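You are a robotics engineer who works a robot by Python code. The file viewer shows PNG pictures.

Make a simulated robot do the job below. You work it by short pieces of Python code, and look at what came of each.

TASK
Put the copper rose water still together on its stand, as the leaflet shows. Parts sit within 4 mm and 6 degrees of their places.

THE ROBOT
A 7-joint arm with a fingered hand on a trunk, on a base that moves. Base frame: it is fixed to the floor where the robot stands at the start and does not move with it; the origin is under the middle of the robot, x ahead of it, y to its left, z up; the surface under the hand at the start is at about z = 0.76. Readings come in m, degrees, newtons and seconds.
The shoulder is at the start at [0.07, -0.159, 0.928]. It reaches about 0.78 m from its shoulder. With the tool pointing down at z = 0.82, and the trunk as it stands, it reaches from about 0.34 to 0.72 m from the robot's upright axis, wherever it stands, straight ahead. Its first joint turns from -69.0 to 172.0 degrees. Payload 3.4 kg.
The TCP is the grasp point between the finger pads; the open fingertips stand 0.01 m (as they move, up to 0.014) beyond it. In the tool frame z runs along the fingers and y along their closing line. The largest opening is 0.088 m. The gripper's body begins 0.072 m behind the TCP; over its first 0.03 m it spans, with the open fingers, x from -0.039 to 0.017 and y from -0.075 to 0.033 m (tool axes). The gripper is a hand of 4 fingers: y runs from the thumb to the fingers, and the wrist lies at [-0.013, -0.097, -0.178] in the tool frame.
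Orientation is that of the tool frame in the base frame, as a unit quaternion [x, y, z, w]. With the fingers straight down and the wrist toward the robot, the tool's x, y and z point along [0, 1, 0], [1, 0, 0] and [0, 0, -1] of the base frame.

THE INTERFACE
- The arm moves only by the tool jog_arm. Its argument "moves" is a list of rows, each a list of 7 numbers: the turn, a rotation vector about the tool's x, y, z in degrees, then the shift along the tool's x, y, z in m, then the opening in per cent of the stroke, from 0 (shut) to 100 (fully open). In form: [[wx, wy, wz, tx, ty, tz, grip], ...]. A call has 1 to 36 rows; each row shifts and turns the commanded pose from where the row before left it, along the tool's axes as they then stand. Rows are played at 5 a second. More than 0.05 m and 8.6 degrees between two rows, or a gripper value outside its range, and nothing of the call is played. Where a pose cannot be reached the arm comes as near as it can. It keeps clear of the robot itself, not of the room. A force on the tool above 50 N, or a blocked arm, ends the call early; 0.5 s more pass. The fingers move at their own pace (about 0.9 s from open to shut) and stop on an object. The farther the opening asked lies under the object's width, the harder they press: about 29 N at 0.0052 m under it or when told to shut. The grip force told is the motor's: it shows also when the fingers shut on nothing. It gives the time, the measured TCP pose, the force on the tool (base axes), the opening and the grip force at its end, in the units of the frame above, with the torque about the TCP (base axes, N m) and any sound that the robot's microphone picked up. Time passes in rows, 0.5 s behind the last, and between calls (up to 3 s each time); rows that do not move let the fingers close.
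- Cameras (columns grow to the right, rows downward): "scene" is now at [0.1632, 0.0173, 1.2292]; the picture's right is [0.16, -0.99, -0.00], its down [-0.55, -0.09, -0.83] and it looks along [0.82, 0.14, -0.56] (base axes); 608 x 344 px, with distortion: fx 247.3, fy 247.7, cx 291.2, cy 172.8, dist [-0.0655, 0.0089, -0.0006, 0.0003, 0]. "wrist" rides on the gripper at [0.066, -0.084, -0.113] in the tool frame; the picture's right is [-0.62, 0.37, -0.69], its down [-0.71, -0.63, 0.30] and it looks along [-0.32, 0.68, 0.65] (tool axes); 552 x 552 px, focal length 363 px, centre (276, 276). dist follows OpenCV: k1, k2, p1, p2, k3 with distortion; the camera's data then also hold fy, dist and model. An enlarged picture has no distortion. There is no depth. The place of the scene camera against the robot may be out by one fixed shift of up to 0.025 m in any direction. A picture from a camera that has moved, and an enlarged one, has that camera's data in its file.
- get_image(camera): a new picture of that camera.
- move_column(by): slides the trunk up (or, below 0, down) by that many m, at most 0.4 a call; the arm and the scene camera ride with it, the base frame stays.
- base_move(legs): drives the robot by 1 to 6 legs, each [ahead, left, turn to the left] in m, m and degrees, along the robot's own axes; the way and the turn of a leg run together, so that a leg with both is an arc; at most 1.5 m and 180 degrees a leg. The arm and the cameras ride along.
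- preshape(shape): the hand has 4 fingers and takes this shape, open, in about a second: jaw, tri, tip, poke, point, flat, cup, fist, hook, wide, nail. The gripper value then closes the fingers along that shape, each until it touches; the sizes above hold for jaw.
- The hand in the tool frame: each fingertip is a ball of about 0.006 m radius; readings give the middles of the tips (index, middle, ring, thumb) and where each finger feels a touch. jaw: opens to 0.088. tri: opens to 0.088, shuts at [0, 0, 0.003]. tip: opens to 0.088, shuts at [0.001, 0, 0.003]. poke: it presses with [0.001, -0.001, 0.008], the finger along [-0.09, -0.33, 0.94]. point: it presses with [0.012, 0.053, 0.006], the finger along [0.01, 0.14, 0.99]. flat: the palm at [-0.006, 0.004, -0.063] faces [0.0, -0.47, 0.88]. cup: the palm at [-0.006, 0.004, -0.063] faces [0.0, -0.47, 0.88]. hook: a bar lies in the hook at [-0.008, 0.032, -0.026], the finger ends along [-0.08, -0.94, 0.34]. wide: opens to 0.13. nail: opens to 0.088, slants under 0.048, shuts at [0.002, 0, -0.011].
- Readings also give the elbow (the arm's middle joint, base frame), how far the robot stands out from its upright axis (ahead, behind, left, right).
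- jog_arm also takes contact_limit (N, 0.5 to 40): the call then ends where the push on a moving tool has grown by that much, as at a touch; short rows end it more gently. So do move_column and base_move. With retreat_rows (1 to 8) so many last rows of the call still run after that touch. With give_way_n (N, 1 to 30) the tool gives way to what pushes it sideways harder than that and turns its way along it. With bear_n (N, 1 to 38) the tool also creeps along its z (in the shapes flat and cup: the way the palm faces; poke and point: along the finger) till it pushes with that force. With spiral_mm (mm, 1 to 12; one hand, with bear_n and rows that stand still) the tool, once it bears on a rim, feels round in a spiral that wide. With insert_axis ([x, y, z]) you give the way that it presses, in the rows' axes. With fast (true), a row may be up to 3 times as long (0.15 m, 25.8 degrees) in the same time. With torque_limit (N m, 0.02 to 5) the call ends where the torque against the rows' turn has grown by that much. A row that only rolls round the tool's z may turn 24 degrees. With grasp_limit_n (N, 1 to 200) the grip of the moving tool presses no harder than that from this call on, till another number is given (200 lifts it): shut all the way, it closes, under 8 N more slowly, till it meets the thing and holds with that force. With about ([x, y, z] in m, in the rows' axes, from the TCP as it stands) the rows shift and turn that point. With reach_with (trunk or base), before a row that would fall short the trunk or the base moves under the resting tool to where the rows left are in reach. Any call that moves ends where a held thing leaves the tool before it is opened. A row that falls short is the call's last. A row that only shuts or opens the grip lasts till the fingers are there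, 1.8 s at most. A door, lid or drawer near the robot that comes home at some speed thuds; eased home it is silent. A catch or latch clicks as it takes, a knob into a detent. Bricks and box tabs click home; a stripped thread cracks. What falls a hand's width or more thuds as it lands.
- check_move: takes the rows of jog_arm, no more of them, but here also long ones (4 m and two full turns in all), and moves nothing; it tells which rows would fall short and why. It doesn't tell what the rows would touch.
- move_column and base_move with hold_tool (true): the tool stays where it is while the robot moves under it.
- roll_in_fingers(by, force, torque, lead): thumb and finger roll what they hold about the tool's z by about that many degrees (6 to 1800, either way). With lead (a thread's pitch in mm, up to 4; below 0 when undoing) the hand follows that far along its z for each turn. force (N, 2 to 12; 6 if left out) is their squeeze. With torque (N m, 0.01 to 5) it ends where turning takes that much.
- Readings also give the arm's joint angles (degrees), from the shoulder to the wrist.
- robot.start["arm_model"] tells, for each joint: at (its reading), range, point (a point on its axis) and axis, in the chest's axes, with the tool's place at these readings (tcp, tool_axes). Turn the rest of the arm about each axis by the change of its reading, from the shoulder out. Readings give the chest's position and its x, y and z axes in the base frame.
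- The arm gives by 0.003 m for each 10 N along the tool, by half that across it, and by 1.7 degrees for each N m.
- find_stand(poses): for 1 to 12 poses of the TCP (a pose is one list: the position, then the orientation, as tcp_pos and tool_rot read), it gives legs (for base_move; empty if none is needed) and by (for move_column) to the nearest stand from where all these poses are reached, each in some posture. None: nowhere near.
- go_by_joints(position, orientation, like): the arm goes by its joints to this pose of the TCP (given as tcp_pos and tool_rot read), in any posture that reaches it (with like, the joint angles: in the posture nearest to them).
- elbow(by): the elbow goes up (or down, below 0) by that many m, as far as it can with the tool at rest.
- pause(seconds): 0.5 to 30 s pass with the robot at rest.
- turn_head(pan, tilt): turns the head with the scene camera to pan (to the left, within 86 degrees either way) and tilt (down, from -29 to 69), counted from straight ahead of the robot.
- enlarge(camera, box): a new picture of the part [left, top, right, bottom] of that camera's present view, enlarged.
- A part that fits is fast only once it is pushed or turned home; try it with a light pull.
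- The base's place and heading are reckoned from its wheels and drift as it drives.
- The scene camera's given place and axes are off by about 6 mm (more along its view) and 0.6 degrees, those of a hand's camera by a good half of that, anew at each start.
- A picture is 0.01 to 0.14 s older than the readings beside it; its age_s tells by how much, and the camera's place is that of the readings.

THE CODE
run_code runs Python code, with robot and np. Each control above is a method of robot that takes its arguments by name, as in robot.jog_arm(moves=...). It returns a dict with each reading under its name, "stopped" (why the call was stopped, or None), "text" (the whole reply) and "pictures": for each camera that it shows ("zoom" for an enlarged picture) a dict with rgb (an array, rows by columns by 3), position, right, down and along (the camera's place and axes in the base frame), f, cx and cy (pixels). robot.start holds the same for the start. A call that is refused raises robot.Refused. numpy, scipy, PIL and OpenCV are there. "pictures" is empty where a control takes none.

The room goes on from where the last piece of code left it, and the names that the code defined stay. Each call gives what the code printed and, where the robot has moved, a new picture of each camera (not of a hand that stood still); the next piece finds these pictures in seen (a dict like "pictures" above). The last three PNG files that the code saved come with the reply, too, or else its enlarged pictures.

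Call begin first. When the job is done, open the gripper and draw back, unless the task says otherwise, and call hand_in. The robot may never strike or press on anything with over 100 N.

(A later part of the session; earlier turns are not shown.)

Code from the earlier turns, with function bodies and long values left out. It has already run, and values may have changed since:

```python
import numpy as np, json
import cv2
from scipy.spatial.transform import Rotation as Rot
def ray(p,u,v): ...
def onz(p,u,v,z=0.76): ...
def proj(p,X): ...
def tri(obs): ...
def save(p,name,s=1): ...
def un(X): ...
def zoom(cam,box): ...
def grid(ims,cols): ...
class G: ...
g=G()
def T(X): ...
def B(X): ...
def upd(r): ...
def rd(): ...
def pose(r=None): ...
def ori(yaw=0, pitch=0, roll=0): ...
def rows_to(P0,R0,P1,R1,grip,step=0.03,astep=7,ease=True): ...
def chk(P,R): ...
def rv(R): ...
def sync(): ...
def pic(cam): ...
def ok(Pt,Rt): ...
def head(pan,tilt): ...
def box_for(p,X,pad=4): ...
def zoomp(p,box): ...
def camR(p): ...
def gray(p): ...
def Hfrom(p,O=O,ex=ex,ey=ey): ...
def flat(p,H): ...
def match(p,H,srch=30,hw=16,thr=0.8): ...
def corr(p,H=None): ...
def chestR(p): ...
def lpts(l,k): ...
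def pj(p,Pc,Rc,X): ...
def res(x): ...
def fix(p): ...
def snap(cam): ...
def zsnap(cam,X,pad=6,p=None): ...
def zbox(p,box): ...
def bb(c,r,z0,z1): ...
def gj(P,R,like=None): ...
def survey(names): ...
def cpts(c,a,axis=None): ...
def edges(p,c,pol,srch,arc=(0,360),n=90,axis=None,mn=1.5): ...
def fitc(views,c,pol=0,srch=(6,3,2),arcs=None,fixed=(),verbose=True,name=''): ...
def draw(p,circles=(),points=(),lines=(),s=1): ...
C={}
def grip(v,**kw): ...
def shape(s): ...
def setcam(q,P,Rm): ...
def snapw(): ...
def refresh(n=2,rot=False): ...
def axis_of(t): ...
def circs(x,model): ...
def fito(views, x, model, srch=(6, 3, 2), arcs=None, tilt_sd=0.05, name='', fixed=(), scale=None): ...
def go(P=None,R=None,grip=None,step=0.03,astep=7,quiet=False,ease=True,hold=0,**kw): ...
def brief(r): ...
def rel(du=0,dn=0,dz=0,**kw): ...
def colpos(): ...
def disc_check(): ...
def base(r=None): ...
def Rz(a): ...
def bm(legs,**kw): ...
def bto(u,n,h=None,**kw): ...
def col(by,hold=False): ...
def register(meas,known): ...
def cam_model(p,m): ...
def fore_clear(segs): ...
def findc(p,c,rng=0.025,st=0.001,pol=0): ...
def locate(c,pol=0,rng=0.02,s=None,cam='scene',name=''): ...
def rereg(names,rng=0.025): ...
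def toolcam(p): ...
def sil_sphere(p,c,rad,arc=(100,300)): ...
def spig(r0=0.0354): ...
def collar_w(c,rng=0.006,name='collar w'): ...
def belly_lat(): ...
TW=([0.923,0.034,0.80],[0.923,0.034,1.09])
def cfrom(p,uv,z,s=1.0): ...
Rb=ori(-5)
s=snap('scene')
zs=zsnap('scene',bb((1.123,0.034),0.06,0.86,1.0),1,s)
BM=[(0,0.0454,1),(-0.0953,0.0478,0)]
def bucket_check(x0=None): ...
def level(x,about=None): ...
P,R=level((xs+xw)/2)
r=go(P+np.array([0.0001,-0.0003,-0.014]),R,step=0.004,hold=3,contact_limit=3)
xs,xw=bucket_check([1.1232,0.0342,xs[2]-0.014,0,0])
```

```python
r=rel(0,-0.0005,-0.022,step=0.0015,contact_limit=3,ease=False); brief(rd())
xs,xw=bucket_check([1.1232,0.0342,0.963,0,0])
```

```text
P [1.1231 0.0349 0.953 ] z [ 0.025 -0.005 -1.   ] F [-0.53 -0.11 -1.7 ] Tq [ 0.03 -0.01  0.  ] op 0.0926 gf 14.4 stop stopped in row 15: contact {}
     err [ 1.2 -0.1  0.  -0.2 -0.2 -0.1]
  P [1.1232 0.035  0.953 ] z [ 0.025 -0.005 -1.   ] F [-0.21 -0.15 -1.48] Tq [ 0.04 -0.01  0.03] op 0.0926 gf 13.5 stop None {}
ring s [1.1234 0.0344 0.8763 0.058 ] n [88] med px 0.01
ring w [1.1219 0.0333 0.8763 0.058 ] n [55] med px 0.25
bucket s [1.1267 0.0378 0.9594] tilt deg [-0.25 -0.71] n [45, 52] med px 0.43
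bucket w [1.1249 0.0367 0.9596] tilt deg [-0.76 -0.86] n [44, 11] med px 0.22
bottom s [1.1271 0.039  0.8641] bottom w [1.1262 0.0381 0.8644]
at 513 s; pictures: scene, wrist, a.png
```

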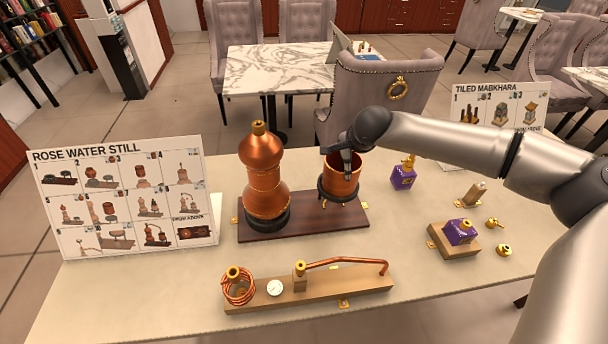

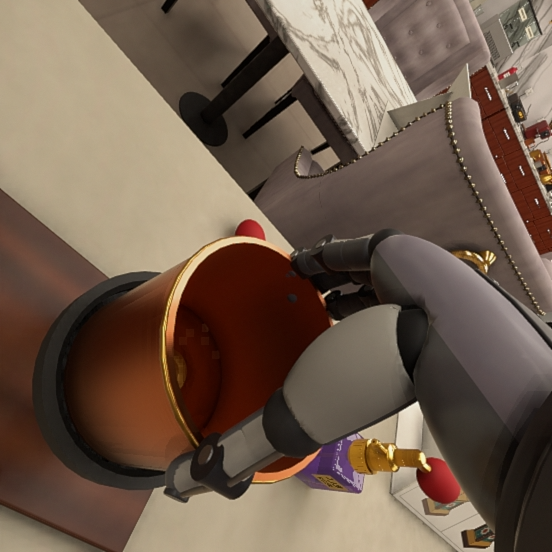

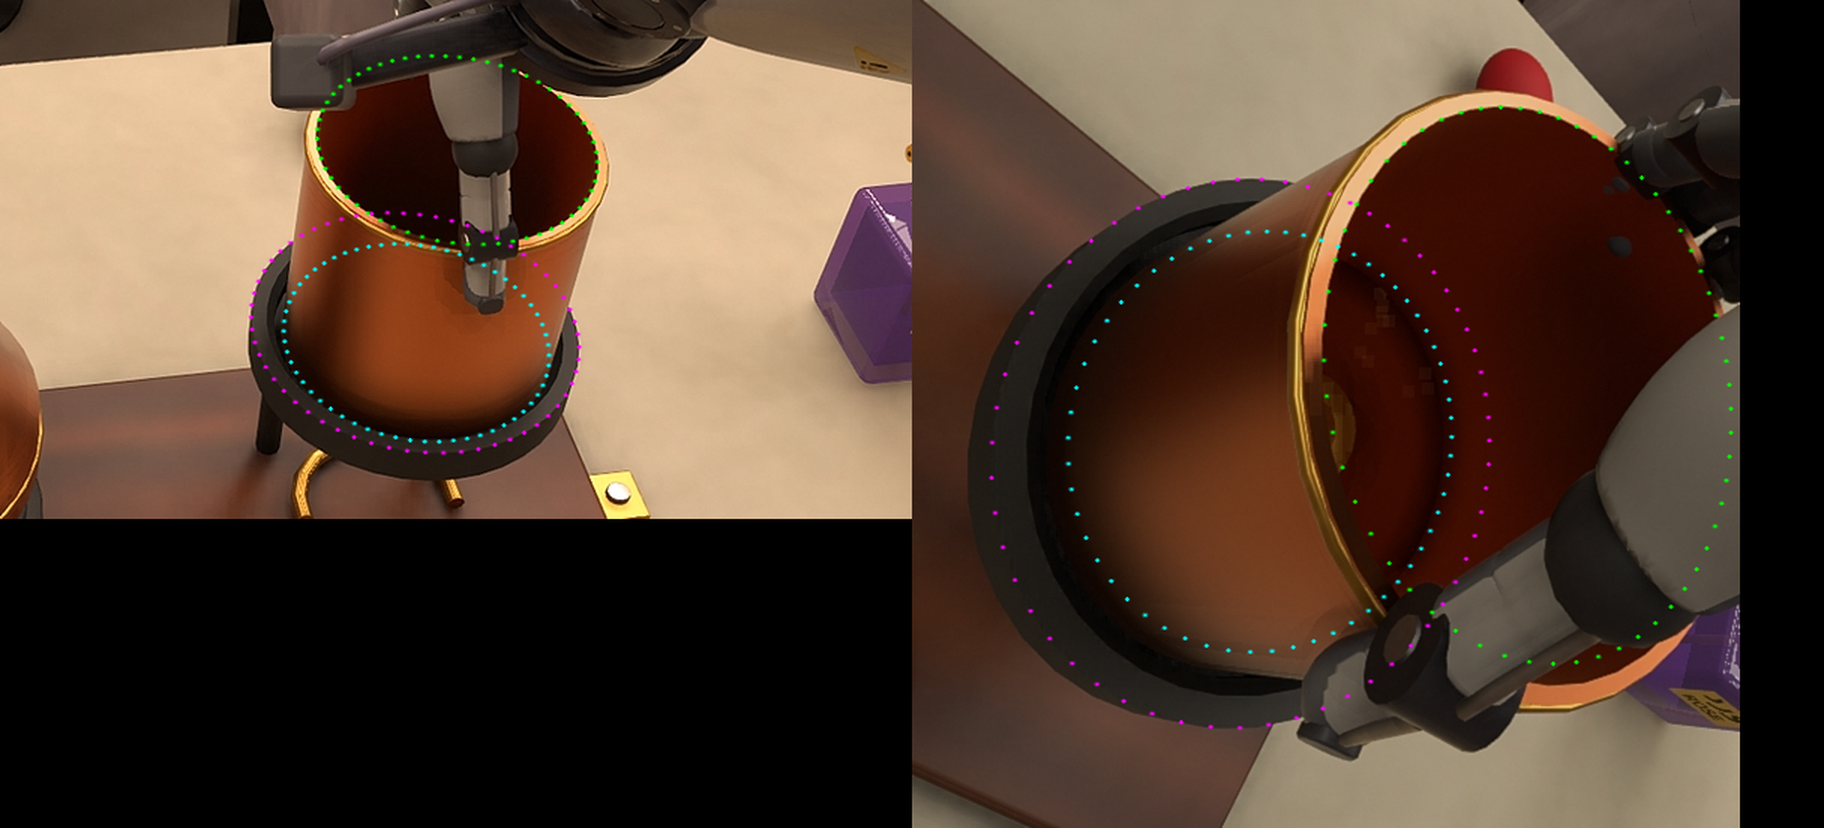

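```python
r=rel(0,0,-0.004,step=0.001,contact_limit=2.5,ease=False)
r=grip(90); brief(rd())
rel(0,0,0.025,step=0.005,contact_limit=3,quiet=True)
r=go([1.123,0.034,1.04],ori(-5),hold=2); refresh(2)
C['bk']=np.array([1.1232,0.034,0.9628,0.0454])
w=snapw(); zw=zsnap('wrist',bb(C['bk'],0.05,0.95,0.965),3,w)
xw=fito([zw],[*C['bk'][:3],0,0],BM[:1],name='bucket w',srch=(8,4,2)); bw=fitc([zw],C['bk'],1,fixed=(2,3),name='w')
zg=zsnap('wrist',bb(C['bk'],0.018,0.88,0.88),3,w); k=findc(zg,[1.123,0.034,0.880,0.0131],0.006,0.0005); gw=fitc([zg],k,0,fixed=(2,),name='socket')
shape('tri')
go([1.0,-0.12,1.15],ori(-5),quiet=True,grip=55)
go([0.87,-0.17,1.08],ori(0),quiet=True)
s=snap('scene'); zs=zsnap('scene',bb(C['bk'],0.06,0.86,0.965),1,s)
xs=fito([zs],[*C['bk'][:3],0,0],BM[:1],name='bucket s',srch=(8,4,2)); bs=fitc([zs],C['bk'],1,fixed=(2,3),name='s'); rs=fitc([zs],C['ringO'],0,fixed=(2,3),arcs=[(170,350)],name='ring s',srch=(5,3,2))
save(grid([draw(zw,[bw]),draw(zg,[gw]),draw(zs,[bs,rs])],3),'a.png')
```

```text
P [1.123  0.0348 0.9531] z [ 0.024 -0.005 -1.   ] F [-0.18  0.13 -1.5 ] Tq [ 0.03  0.02 -0.02] op 0.0939 gf 14.2 stop stopped in row 4:  contact {}
     err [ 1.  -0.2  0.1 -0.2 -0.1 -0.2]
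  P [1.1228 0.0347 0.9532] z [ 0.024 -0.003 -1.   ] F [-0.22  0.05 -0.44] Tq [-0.   -0.02 -0.03] op 0.1183 gf 0.2 stop None {}
  P [1.1233 0.0331 1.0403] z [ 0.002 -0.002 -1.   ] F [ 0.36 -0.15  0.18] Tq [-0.01  0.01  0.03] op 0.1183 gf 0.0 stop None {}
     err [ 0.3 -0.9  0.3 -0.1 -0.1  0.1]
bucket w [1.1247 0.0332 0.9641] tilt deg [0.24 0.08] n [55] med px 0.15
w [1.1254 0.0336 0.9628 0.0454] n [82] med px 0.66
socket [1.1249 0.0335 0.88   0.0131] n [90] med px 0.02
bucket s [1.1232 0.034  0.9628] tilt deg [0. 0.] n [0] med px 0.0
Traceback (most recent call last):
  File "code75", line 14, in <module>
    xs=fito([zs],[*C['bk'][:3],0,0],BM[:1],name='bucket s',srch=(8,4,2)); bs=fitc([zs],C['bk'],1,fixed=(2,3),name='s'); rs=fitc([zs],C['ringO'],0,fixed=(2,3),arcs=[(170,350)],name='ring s',srch=(5,3,2))
                                                                             ~~~~^^^^^^^^^^^^^^^^^^^^^^^^^^^^^^^^^^^^^
  File "code19", line 28, in fitc
    s=least_squares(f,c[free],loss='cauchy',f_scale=0.8,x_scale=0.001); c[free]=s.x
  File "code19", line 27, in f
    return np.concatenate([((proj(p,cpts(cc,a))-q)*nn).sum(1) for p,(a,q,nn) in zip(views,E) if len(a)])
           ~~~~~~~~~~~~~~^^^^^^^^^^^^^^^^^^^^^^^^^^^^^^^^^^^^^^^^^^^^^^^^^^^^^^^^^^^^^^^^^^^^^^^^^^^^^^^
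ValueError: need at least one array to concatenate
at 525 s; pictures: scene, wrist, 624_zoom.png, 625_zoom.png, 630_zoom.png
```

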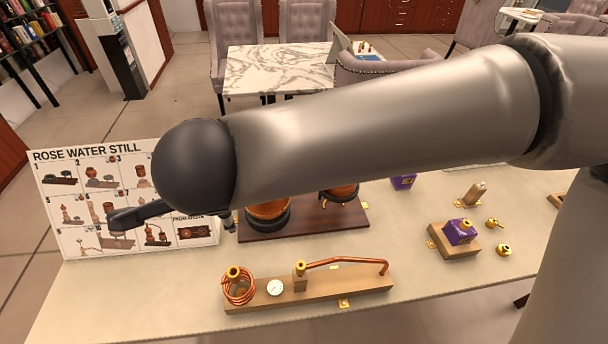

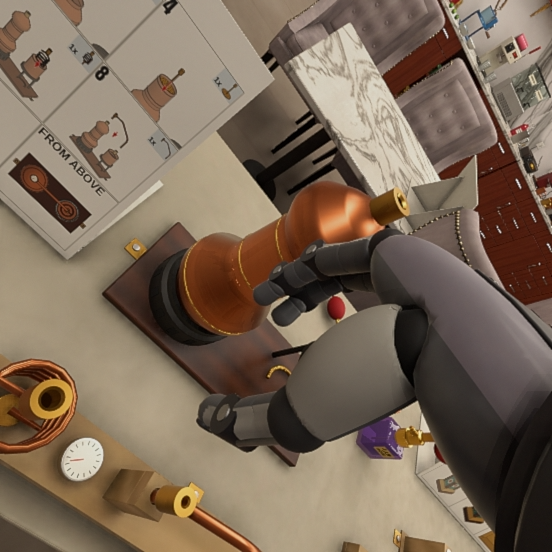

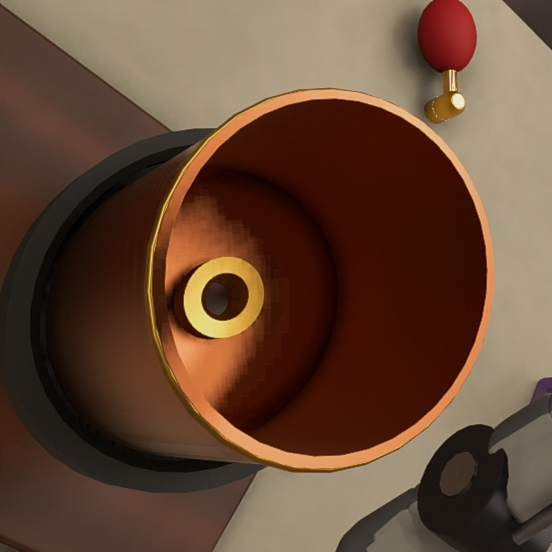

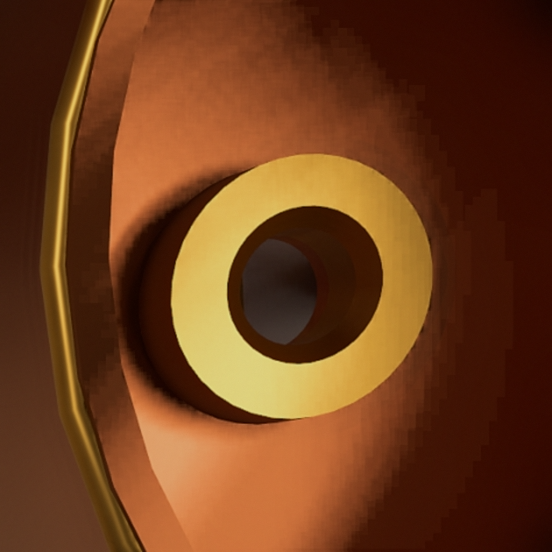

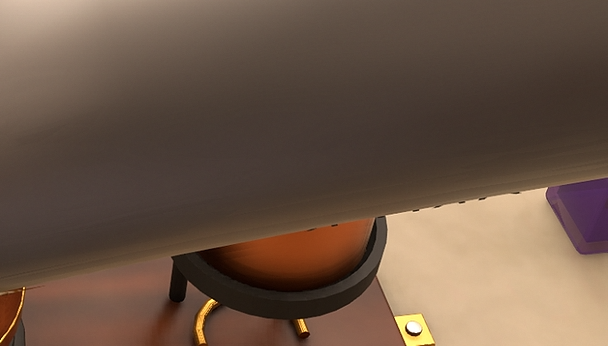

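```python
rw=fitc([zw],C['ringO'],0,fixed=(2,3),arcs=[(150,290)],name='ring w',srch=(8,4,2)); print('socket - ring',gw[:2]-rw[:2])
print(ok([0.848,-0.195,0.91],ori(15)),g.chk[:300])
go([0.848,-0.195,1.03],ori(15),quiet=True)
r=go([0.848,-0.195,0.95],hold=2); print(r['joint angles']); fore_clear([TW]); refresh(2,True)
k,zk=collar_w(C['coil'],0.008,'coil w'); w=snapw(); z2=zsnap('wrist',bb(C['coil'],0.036,0.79,0.92),4,w)
save(grid([draw(zk,[k]),draw(z2,[k,[k[0],k[1],0.893,0.012],[k[0],k[1],0.7985,0.012]])],2),'a.png',1.5)
```

```text
ring w [1.1234 0.0332 0.8763 0.058 ] n [60] med px 0.25
socket - ring [0.0015 0.0003]
True every row is in reach
fingertips at the last pose, as now bent (base frame): [[0.878, 0.009, 0.904], [0.891, 0.016, 0.904], [0.918, -0.011, 0.953], [0.91, -0.043, 0.905]]
  P [ 0.8487 -0.195   0.9485] z [ 0.006  0.002 -1.   ] F [ 0.39  0.42 -0.03] Tq [0.02 0.01 0.  ] op 0.0474 gf 0.1 stop None {}
     err [ 0.7 -0.  -1.5  0.1 -0.3 -0.1]
[135.8, 15.5, 62.9, 131.8, 76.3, 59.1, -72.5]
wrist [ 0.8851 -0.2859  1.1265] elbow [ 1.133  -0.2759  1.2836] forearm axis clearance [np.float64(0.323)]
coil w [ 0.848  -0.1958  0.9175  0.012 ] n [90] med px 0.81
at 528 s; pictures: scene, wrist, a.png
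```

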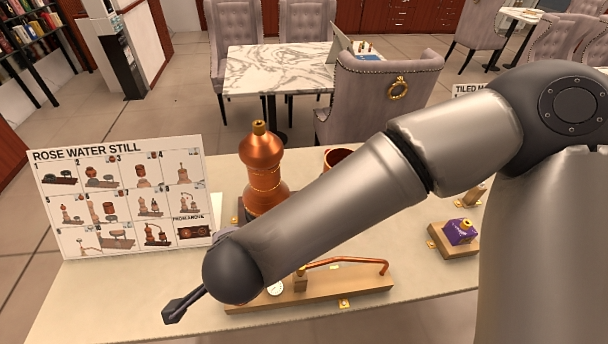

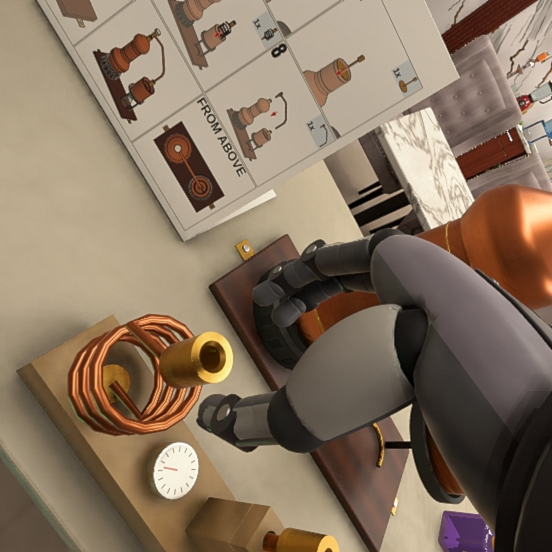

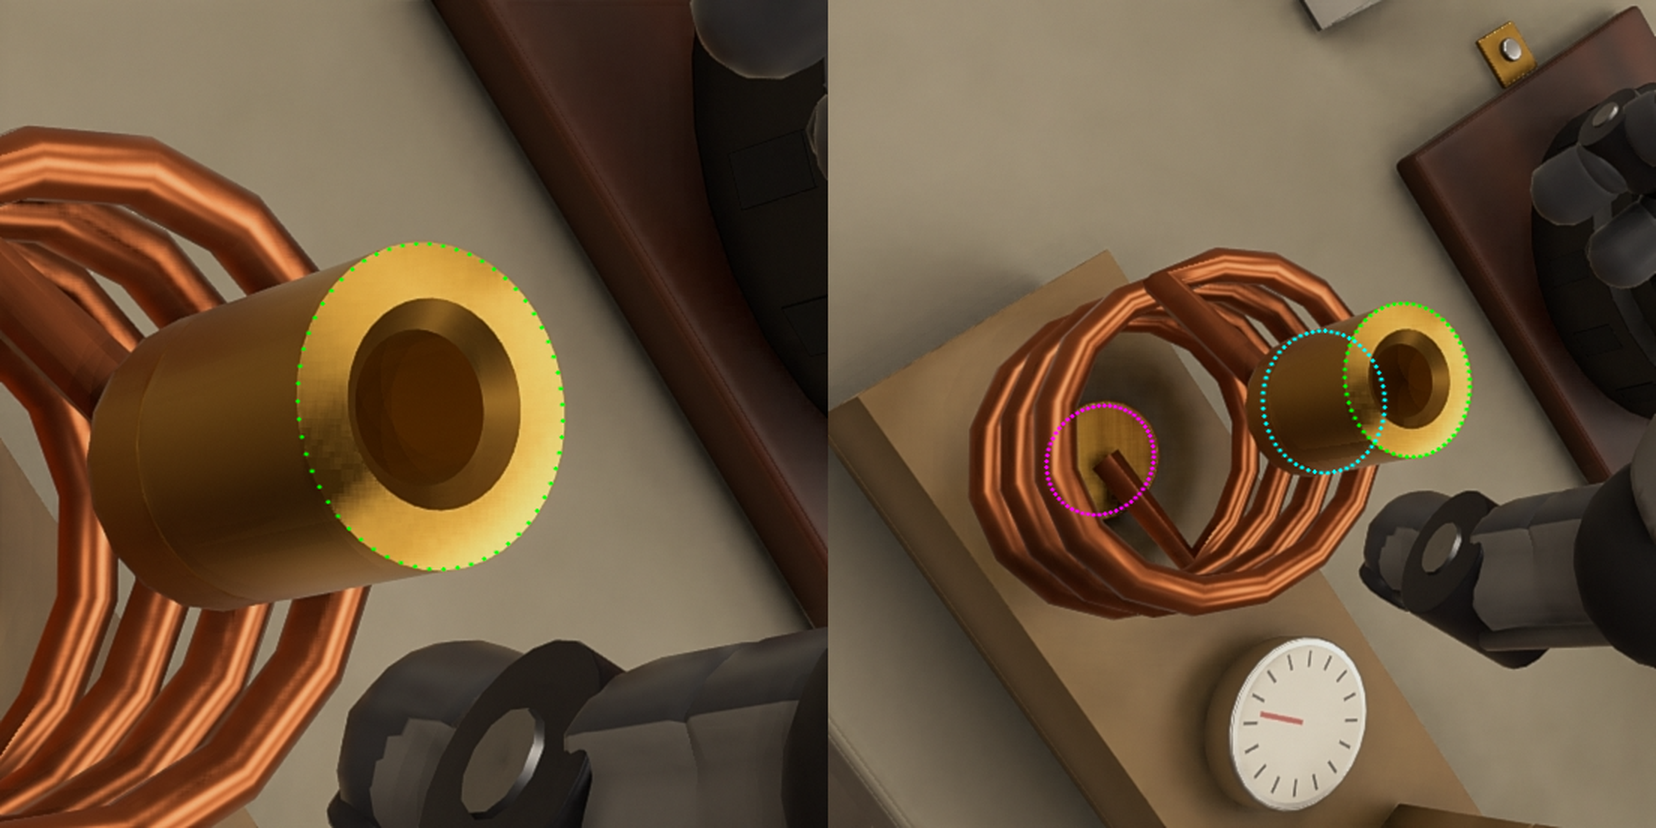

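```python
w=snapw(); zt=zbox(w,[130,115,240,225]); z7=zbox(w,[165,0,255,80])
# flatten onto the leaflet plane
l=g.leaf; ex_=l[3:6]/np.linalg.norm(l[3:6]); ey_=l[6:9]/np.linalg.norm(l[6:9])
def flatview(p,X0,e1,e2,wd,ht,sc):
    src=np.array([[0,0],[wd,0],[wd,ht],[0,ht]]); q=proj(p,X0+src[:,:1]*e1+src[:,1:]*e2)-0.5
    H=cv2.getPerspectiveTransform((src*sc).astype(np.float32),q.astype(np.float32))
    return cv2.warpPerspective(np.asarray(p['rgb']).astype(np.uint8),H,(int(wd*sc),int(ht*sc)),flags=cv2.INTER_CUBIC|cv2.WARP_INVERSE_MAP)
save(flatview(zt,l[:3]+0.305*ex_+0.225*ey_,ex_,ey_,0.10,0.055,14000),'a.png')
save(flatview(z7,l[:3]+0.22*ex_+0.125*ey_,ex_,ey_,0.085,0.08,11000),'b.png')
s=snap('scene'); zc_=zsnap('wrist',bb(C['coil'],0.036,0.79,0.92),4,w)
save(np.hstack([flatview(zc_,np.array([0.80,-0.15,z]),np.array([1,0,0]),np.array([0,-1,0]),0.10,0.09,6000) for z in (0.875,0.808)]),'c.png')
```

```text
at 528 s; pictures: a.png, b.png, c.png
```

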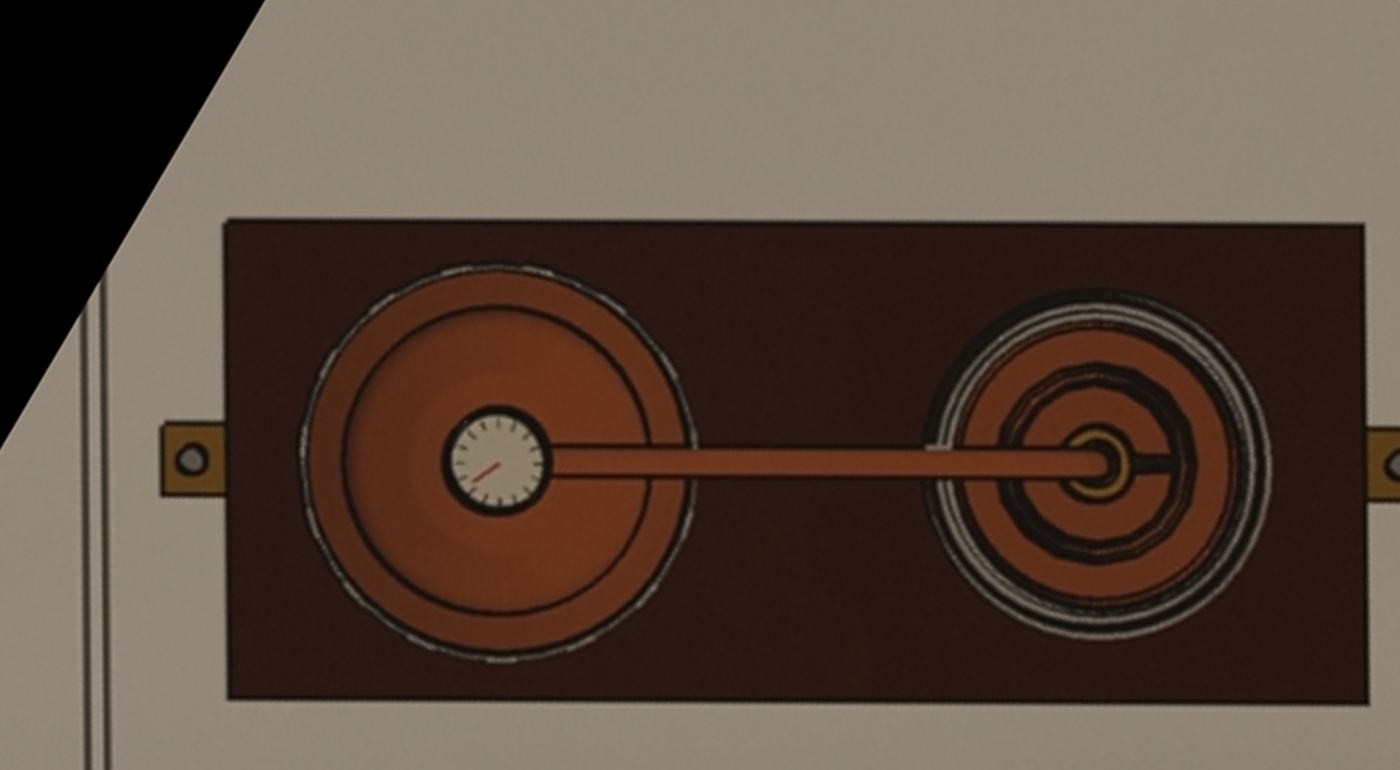

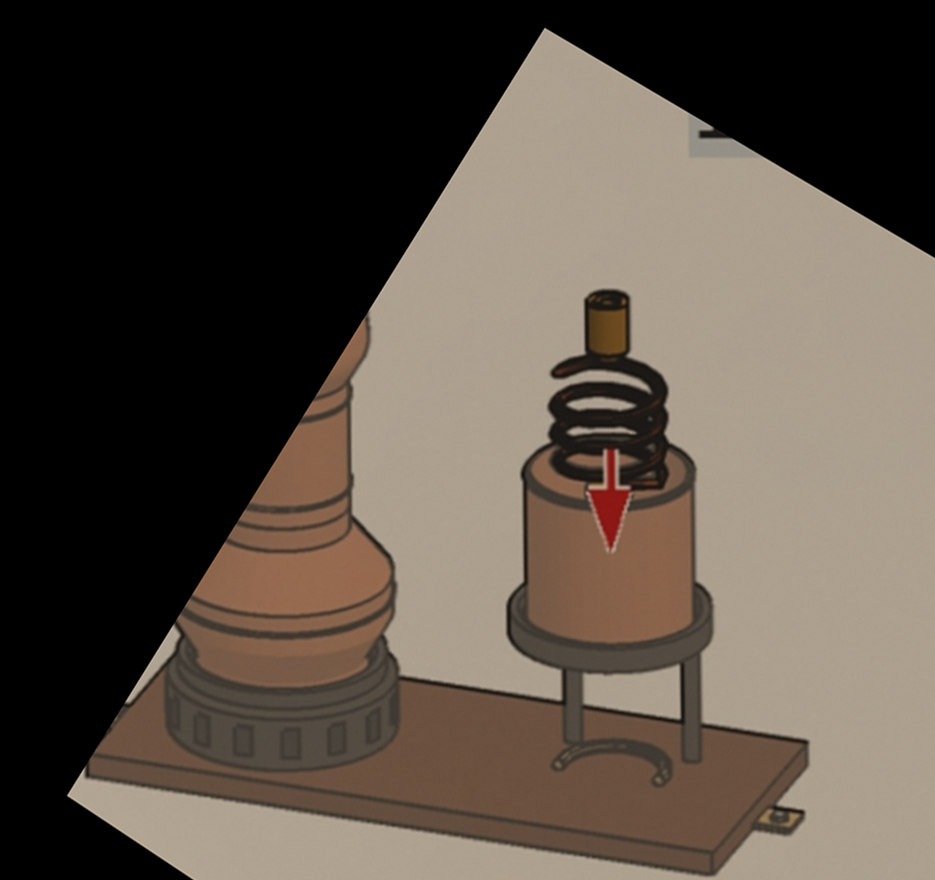

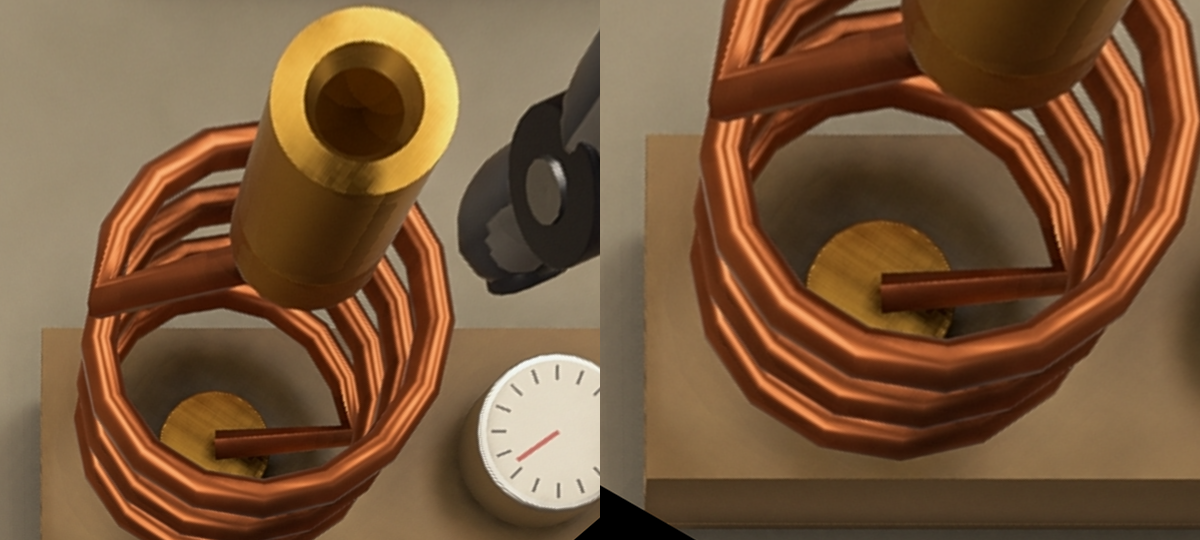

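```python
print(ok([0.848,-0.1955,0.908],ori(5)))
go([0.848,-0.1955,0.94],ori(5),grip=46,hold=2,quiet=True); refresh(2,True)
k,zk=collar_w(C['coil'],0.004,'coil w')
go([k[0],k[1],0.94],ori(5),quiet=True)
r=go([k[0],k[1],0.907],step=0.005,contact_limit=3,hold=2); print(r['joint angles'])
co_w0=snapw(); co_cmd=g.cmd
if not r['stopped']:
    r=grip(0,grasp_limit_n=7); r=grip(0,grasp_limit_n=13); r=rd(); r=rd(); brief(r); print(r['fingertips'],r.get('touch'))
    w1=snapw()
    r=rel(0,0,0.06,step=0.003,hold=3,contact_limit=6,ease=False); print(r['fingertips'])
    w=snapw(); save(grid([co_w0['rgb'],w1['rgb'],w['rgb']],3),'a.png',1.1)
```

```text
True
coil w [ 0.8488 -0.1958  0.9175  0.012 ] n [61] med px 0.54
  P [ 0.8471 -0.1968  0.9074] z [-0.002  0.    -1.   ] F [ 0.02 -0.04  0.16] Tq [0.01 0.02 0.02] op 0.0407 gf 0.0 stop None {}
     err [-1.7 -1.   0.4  0.   0.1  0.3]
[132.0, 8.0, 59.7, 130.7, 72.2, 63.0, -56.9]
  P [ 0.8477 -0.1966  0.9077] z [-0.002  0.002 -1.   ] F [-0.5  -0.06  0.27] Tq [ 0.    0.01 -0.01] op 0.017 gf 9.7 stop None {}
[[0.0079, 0.0125, 0.0039], [-0.008, 0.0118, 0.0023], [-0.0208, -0.0024, -0.0555], [-0.0005, -0.0163, 0.0016]] [[0.005, 0.0109, 0.0043], [-0.0037, 0.0095, 0.0033], None, [0.0004, -0.0128, 0.0025]]
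  P [ 0.849  -0.197   0.9662] z [-0.002  0.002 -1.   ] F [ 0.16 -0.56 -1.84] Tq [ 0.02 -0.    0.  ] op 0.0149 gf 12.6 stop None {}
     err [ 0.2 -1.2 -0.8  0.1  0.1  0.3]
[[0.0068, 0.0124, 0.0034], [-0.0081, 0.013, 0.0031], [-0.0208, -0.0024, -0.0555], [-0.0006, -0.0159, 0.0035]]
at 542 s; pictures: scene, wrist, a.png
```

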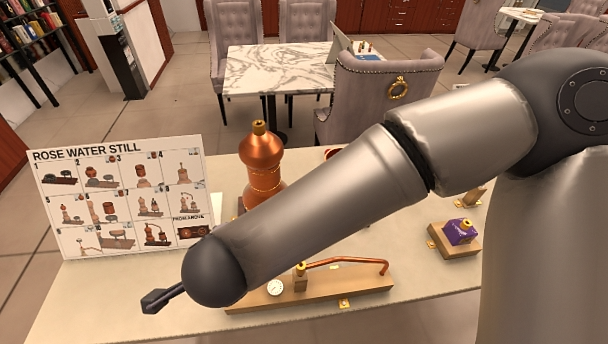

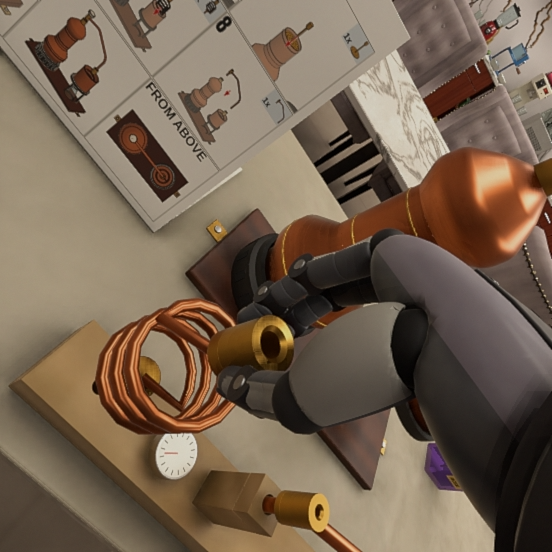

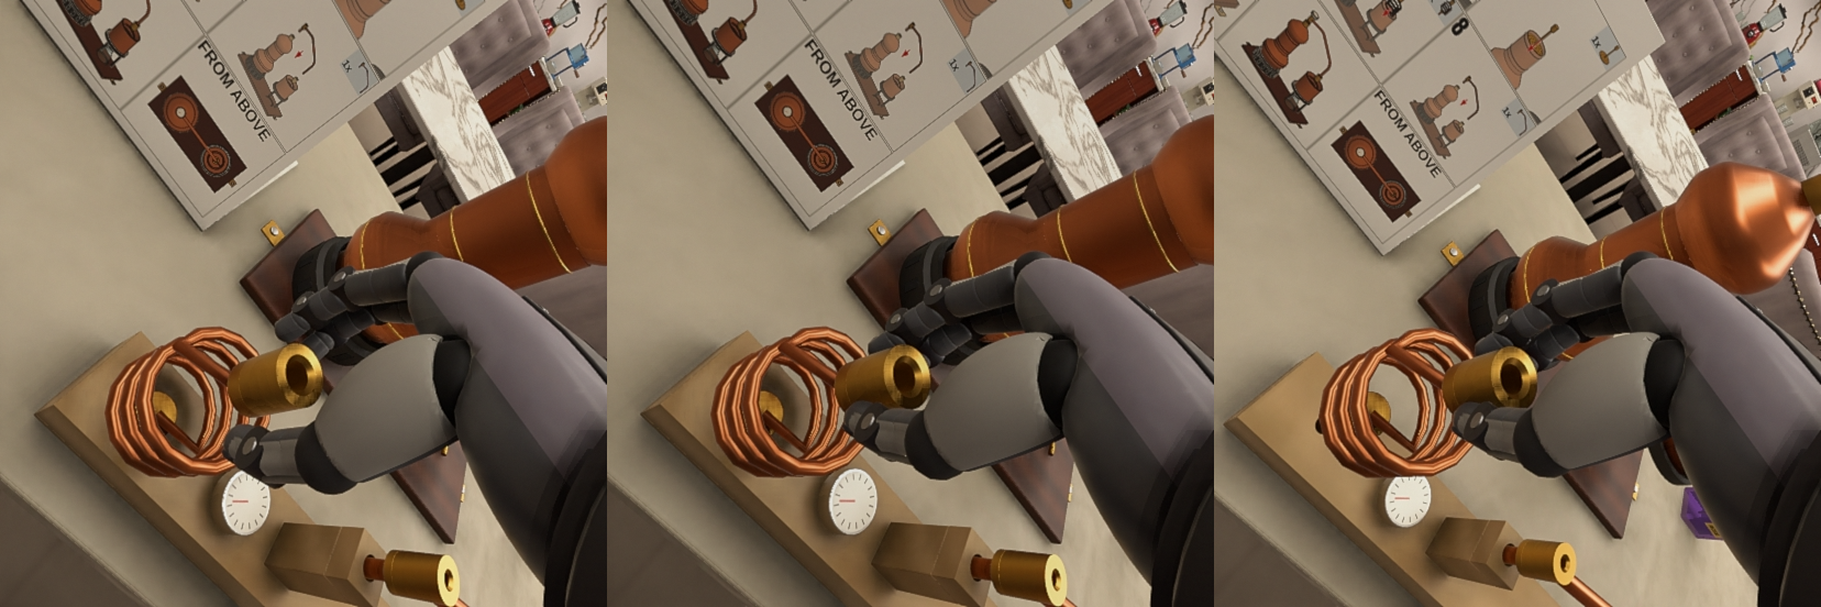

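```python
go([0.86,-0.19,1.14],step=0.015,quiet=True)
go([1.12,-0.12,1.14],step=0.015,quiet=True)
r=go([1.1247,0.034,1.14],step=0.012,hold=3); refresh(2,True); print(r['joint angles'])
s=snap('scene'); zA=zsnap('scene',bb((1.1247,0.034),0.03,0.955,1.06),1,s); zAb=zsnap('scene',bb(C['bk'],0.05,0.955,0.965),1,s); zAc=zsnap('scene',bb((1.1247,0.034),0.02,1.10,1.16),1,s)
w=snapw(); zw=zbox(w,[80,290,250,460])
save(grid([zA['rgb'],zAb['rgb'],zAc['rgb']],2),'a.png',1.5); save(zw,'b.png',1.6)
```

```text
P [1.1259 0.0335 1.1398] z [-0.002  0.    -1.   ] F [ 0.03  0.33 -1.47] Tq [ 0.01 -0.02  0.01] op 0.0143 gf 13.5 stop None {}
     err [ 1.2 -0.5 -0.2  0.   0.1  0.2]
[133.5, 46.5, 66.9, 78.5, 100.1, 72.0, -153.3]
at 554 s; pictures: scene, wrist, a.png, b.png
```

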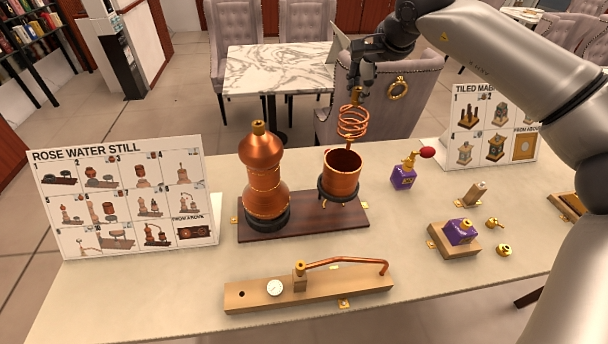

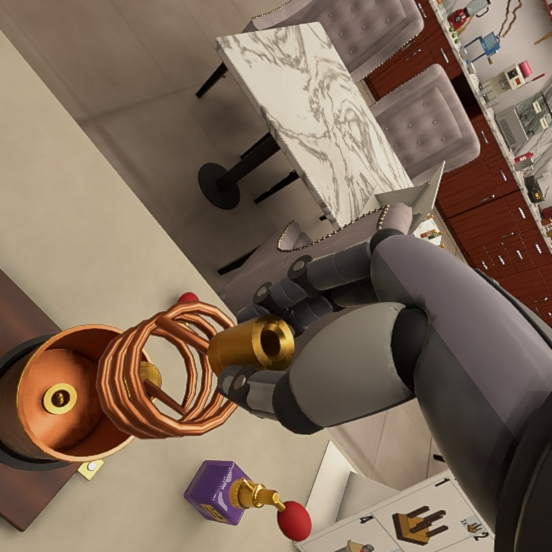

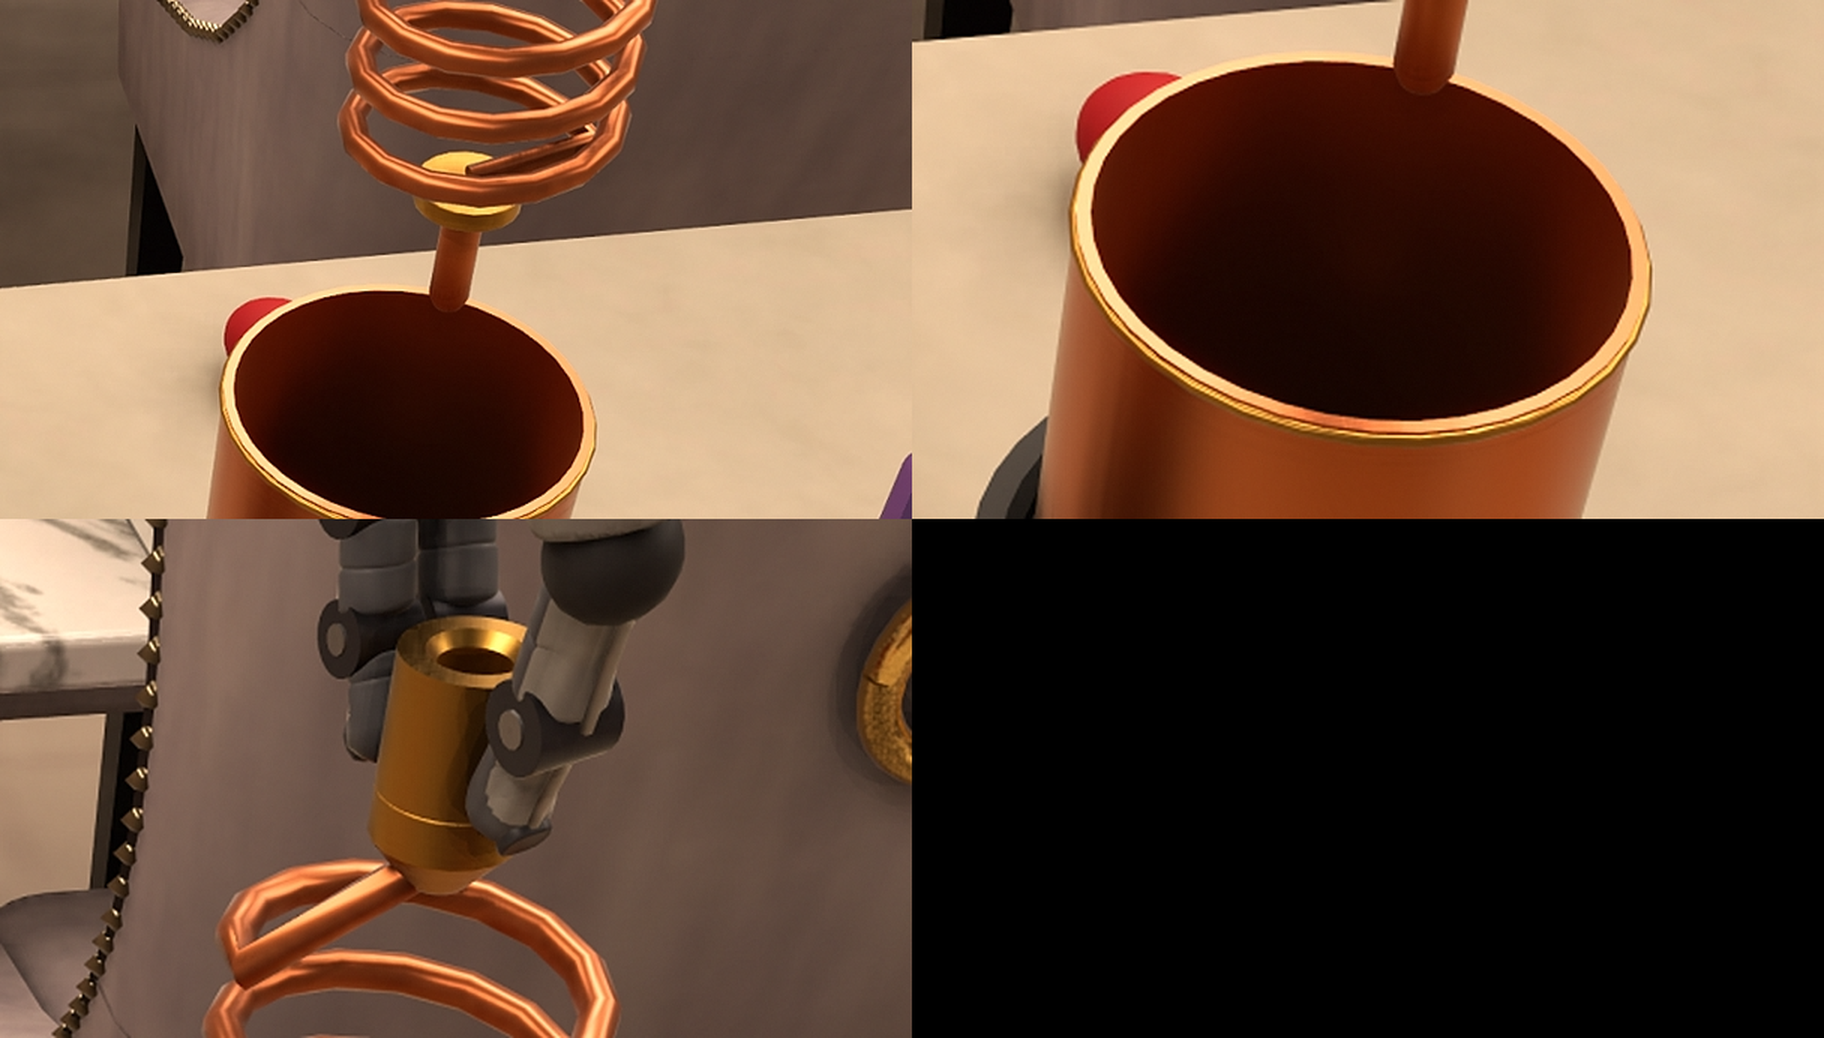

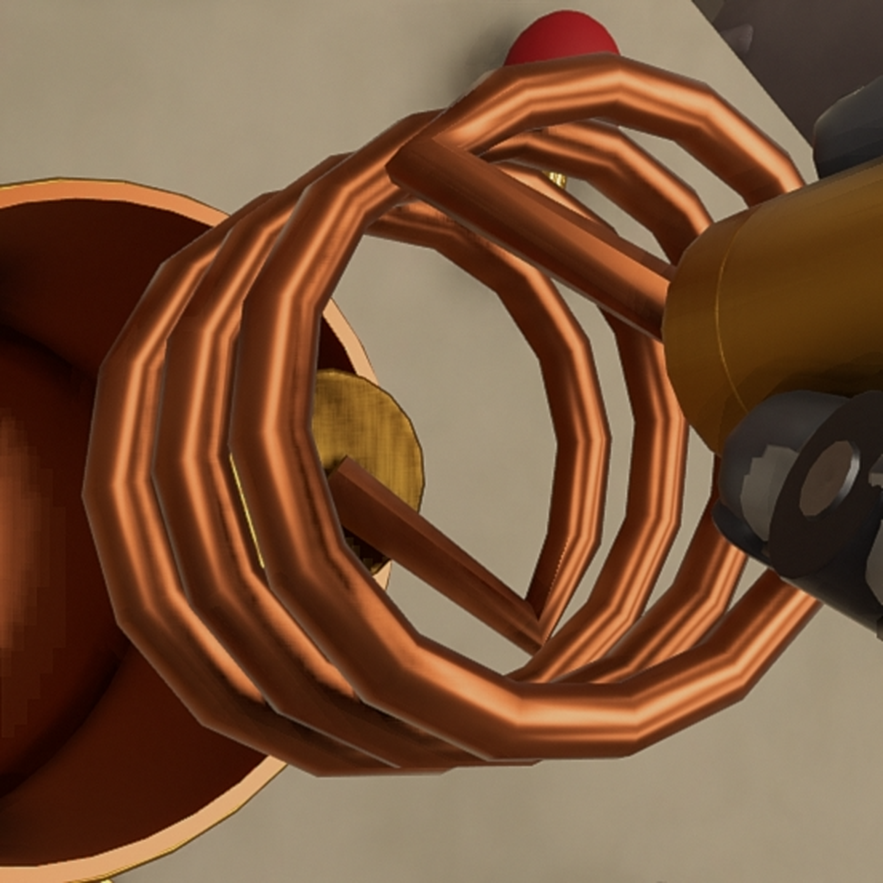

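```python
def tie_wrist(w,cw,cs):
    # shift the wrist camera so that a circle seen by it agrees with the scene camera
    d=np.r_[np.array(cs[:2])-np.array(cw[:2]),0]; return d
def shifted(p,d): q=dict(p); return setcam(q,p['P']+d,p['Rm'])
bs=fitc([zAb],C['bk'],1,fixed=(2,3),name='bucket s',srch=(10,4,2)); C['bk']=bs.copy()
zg=zbox(w,[35,373,85,423]); k=findc(zg,[1.1245,0.034,0.880,0.0131],0.006,0.0005); gw=fitc([zg],k,0,fixed=(2,3),name='socket w')
d=tie_wrist(w,gw,bs); print('tie',d)
zw2=shifted(zw,d)
fl=cfrom(zw2,[(330,369),(375,385),(410,420),(425,470),(412,525),(390,562)],1.035,1.6); print('flange w',fl)
fs=cfrom(zA,[(424,165),(440,155),(465,152),(490,158),(505,207),(470,215),(435,208)],1.035,1.5); print('flange s',fs)
F=fitc([zw2,zA],(fl+fs)/2,0,arcs=[(-30,100),(20,150)],name='flange both',srch=(10,5,2))
zk=shifted(zbox(w,[235,305,305,380]),d)
K=fitc([zk,zAc],[1.1250,0.033,g.cmd[0][2]+0.010,0.012],0,arcs=[(0,360),(80,250)],name='collar both',srch=(14,6,2),fixed=(3,))
save(grid([draw(zw2,[F]),draw(zA,[F]),draw(zk,[K]),draw(zAc,[K])],2),'a.png',1.3)
```

```text
bucket s [1.1244 0.0342 0.9628 0.0454] n [87] med px 0.25
socket w [1.1249 0.0325 0.88   0.0131] n [77] med px 0.77
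tie [-0.0004  0.0016  0.    ]
flange w [1.1278 0.0328 1.035  0.0129]
flange s [1.1265 0.031  1.035  0.0124]
flange both [1.1289 0.0341 1.0325 0.0127] n [74, 89] med px 0.24
collar both [1.1244 0.0297 1.1531 0.012 ] n [28, 90] med px 0.4
at 554 s; pictures: a.png
```

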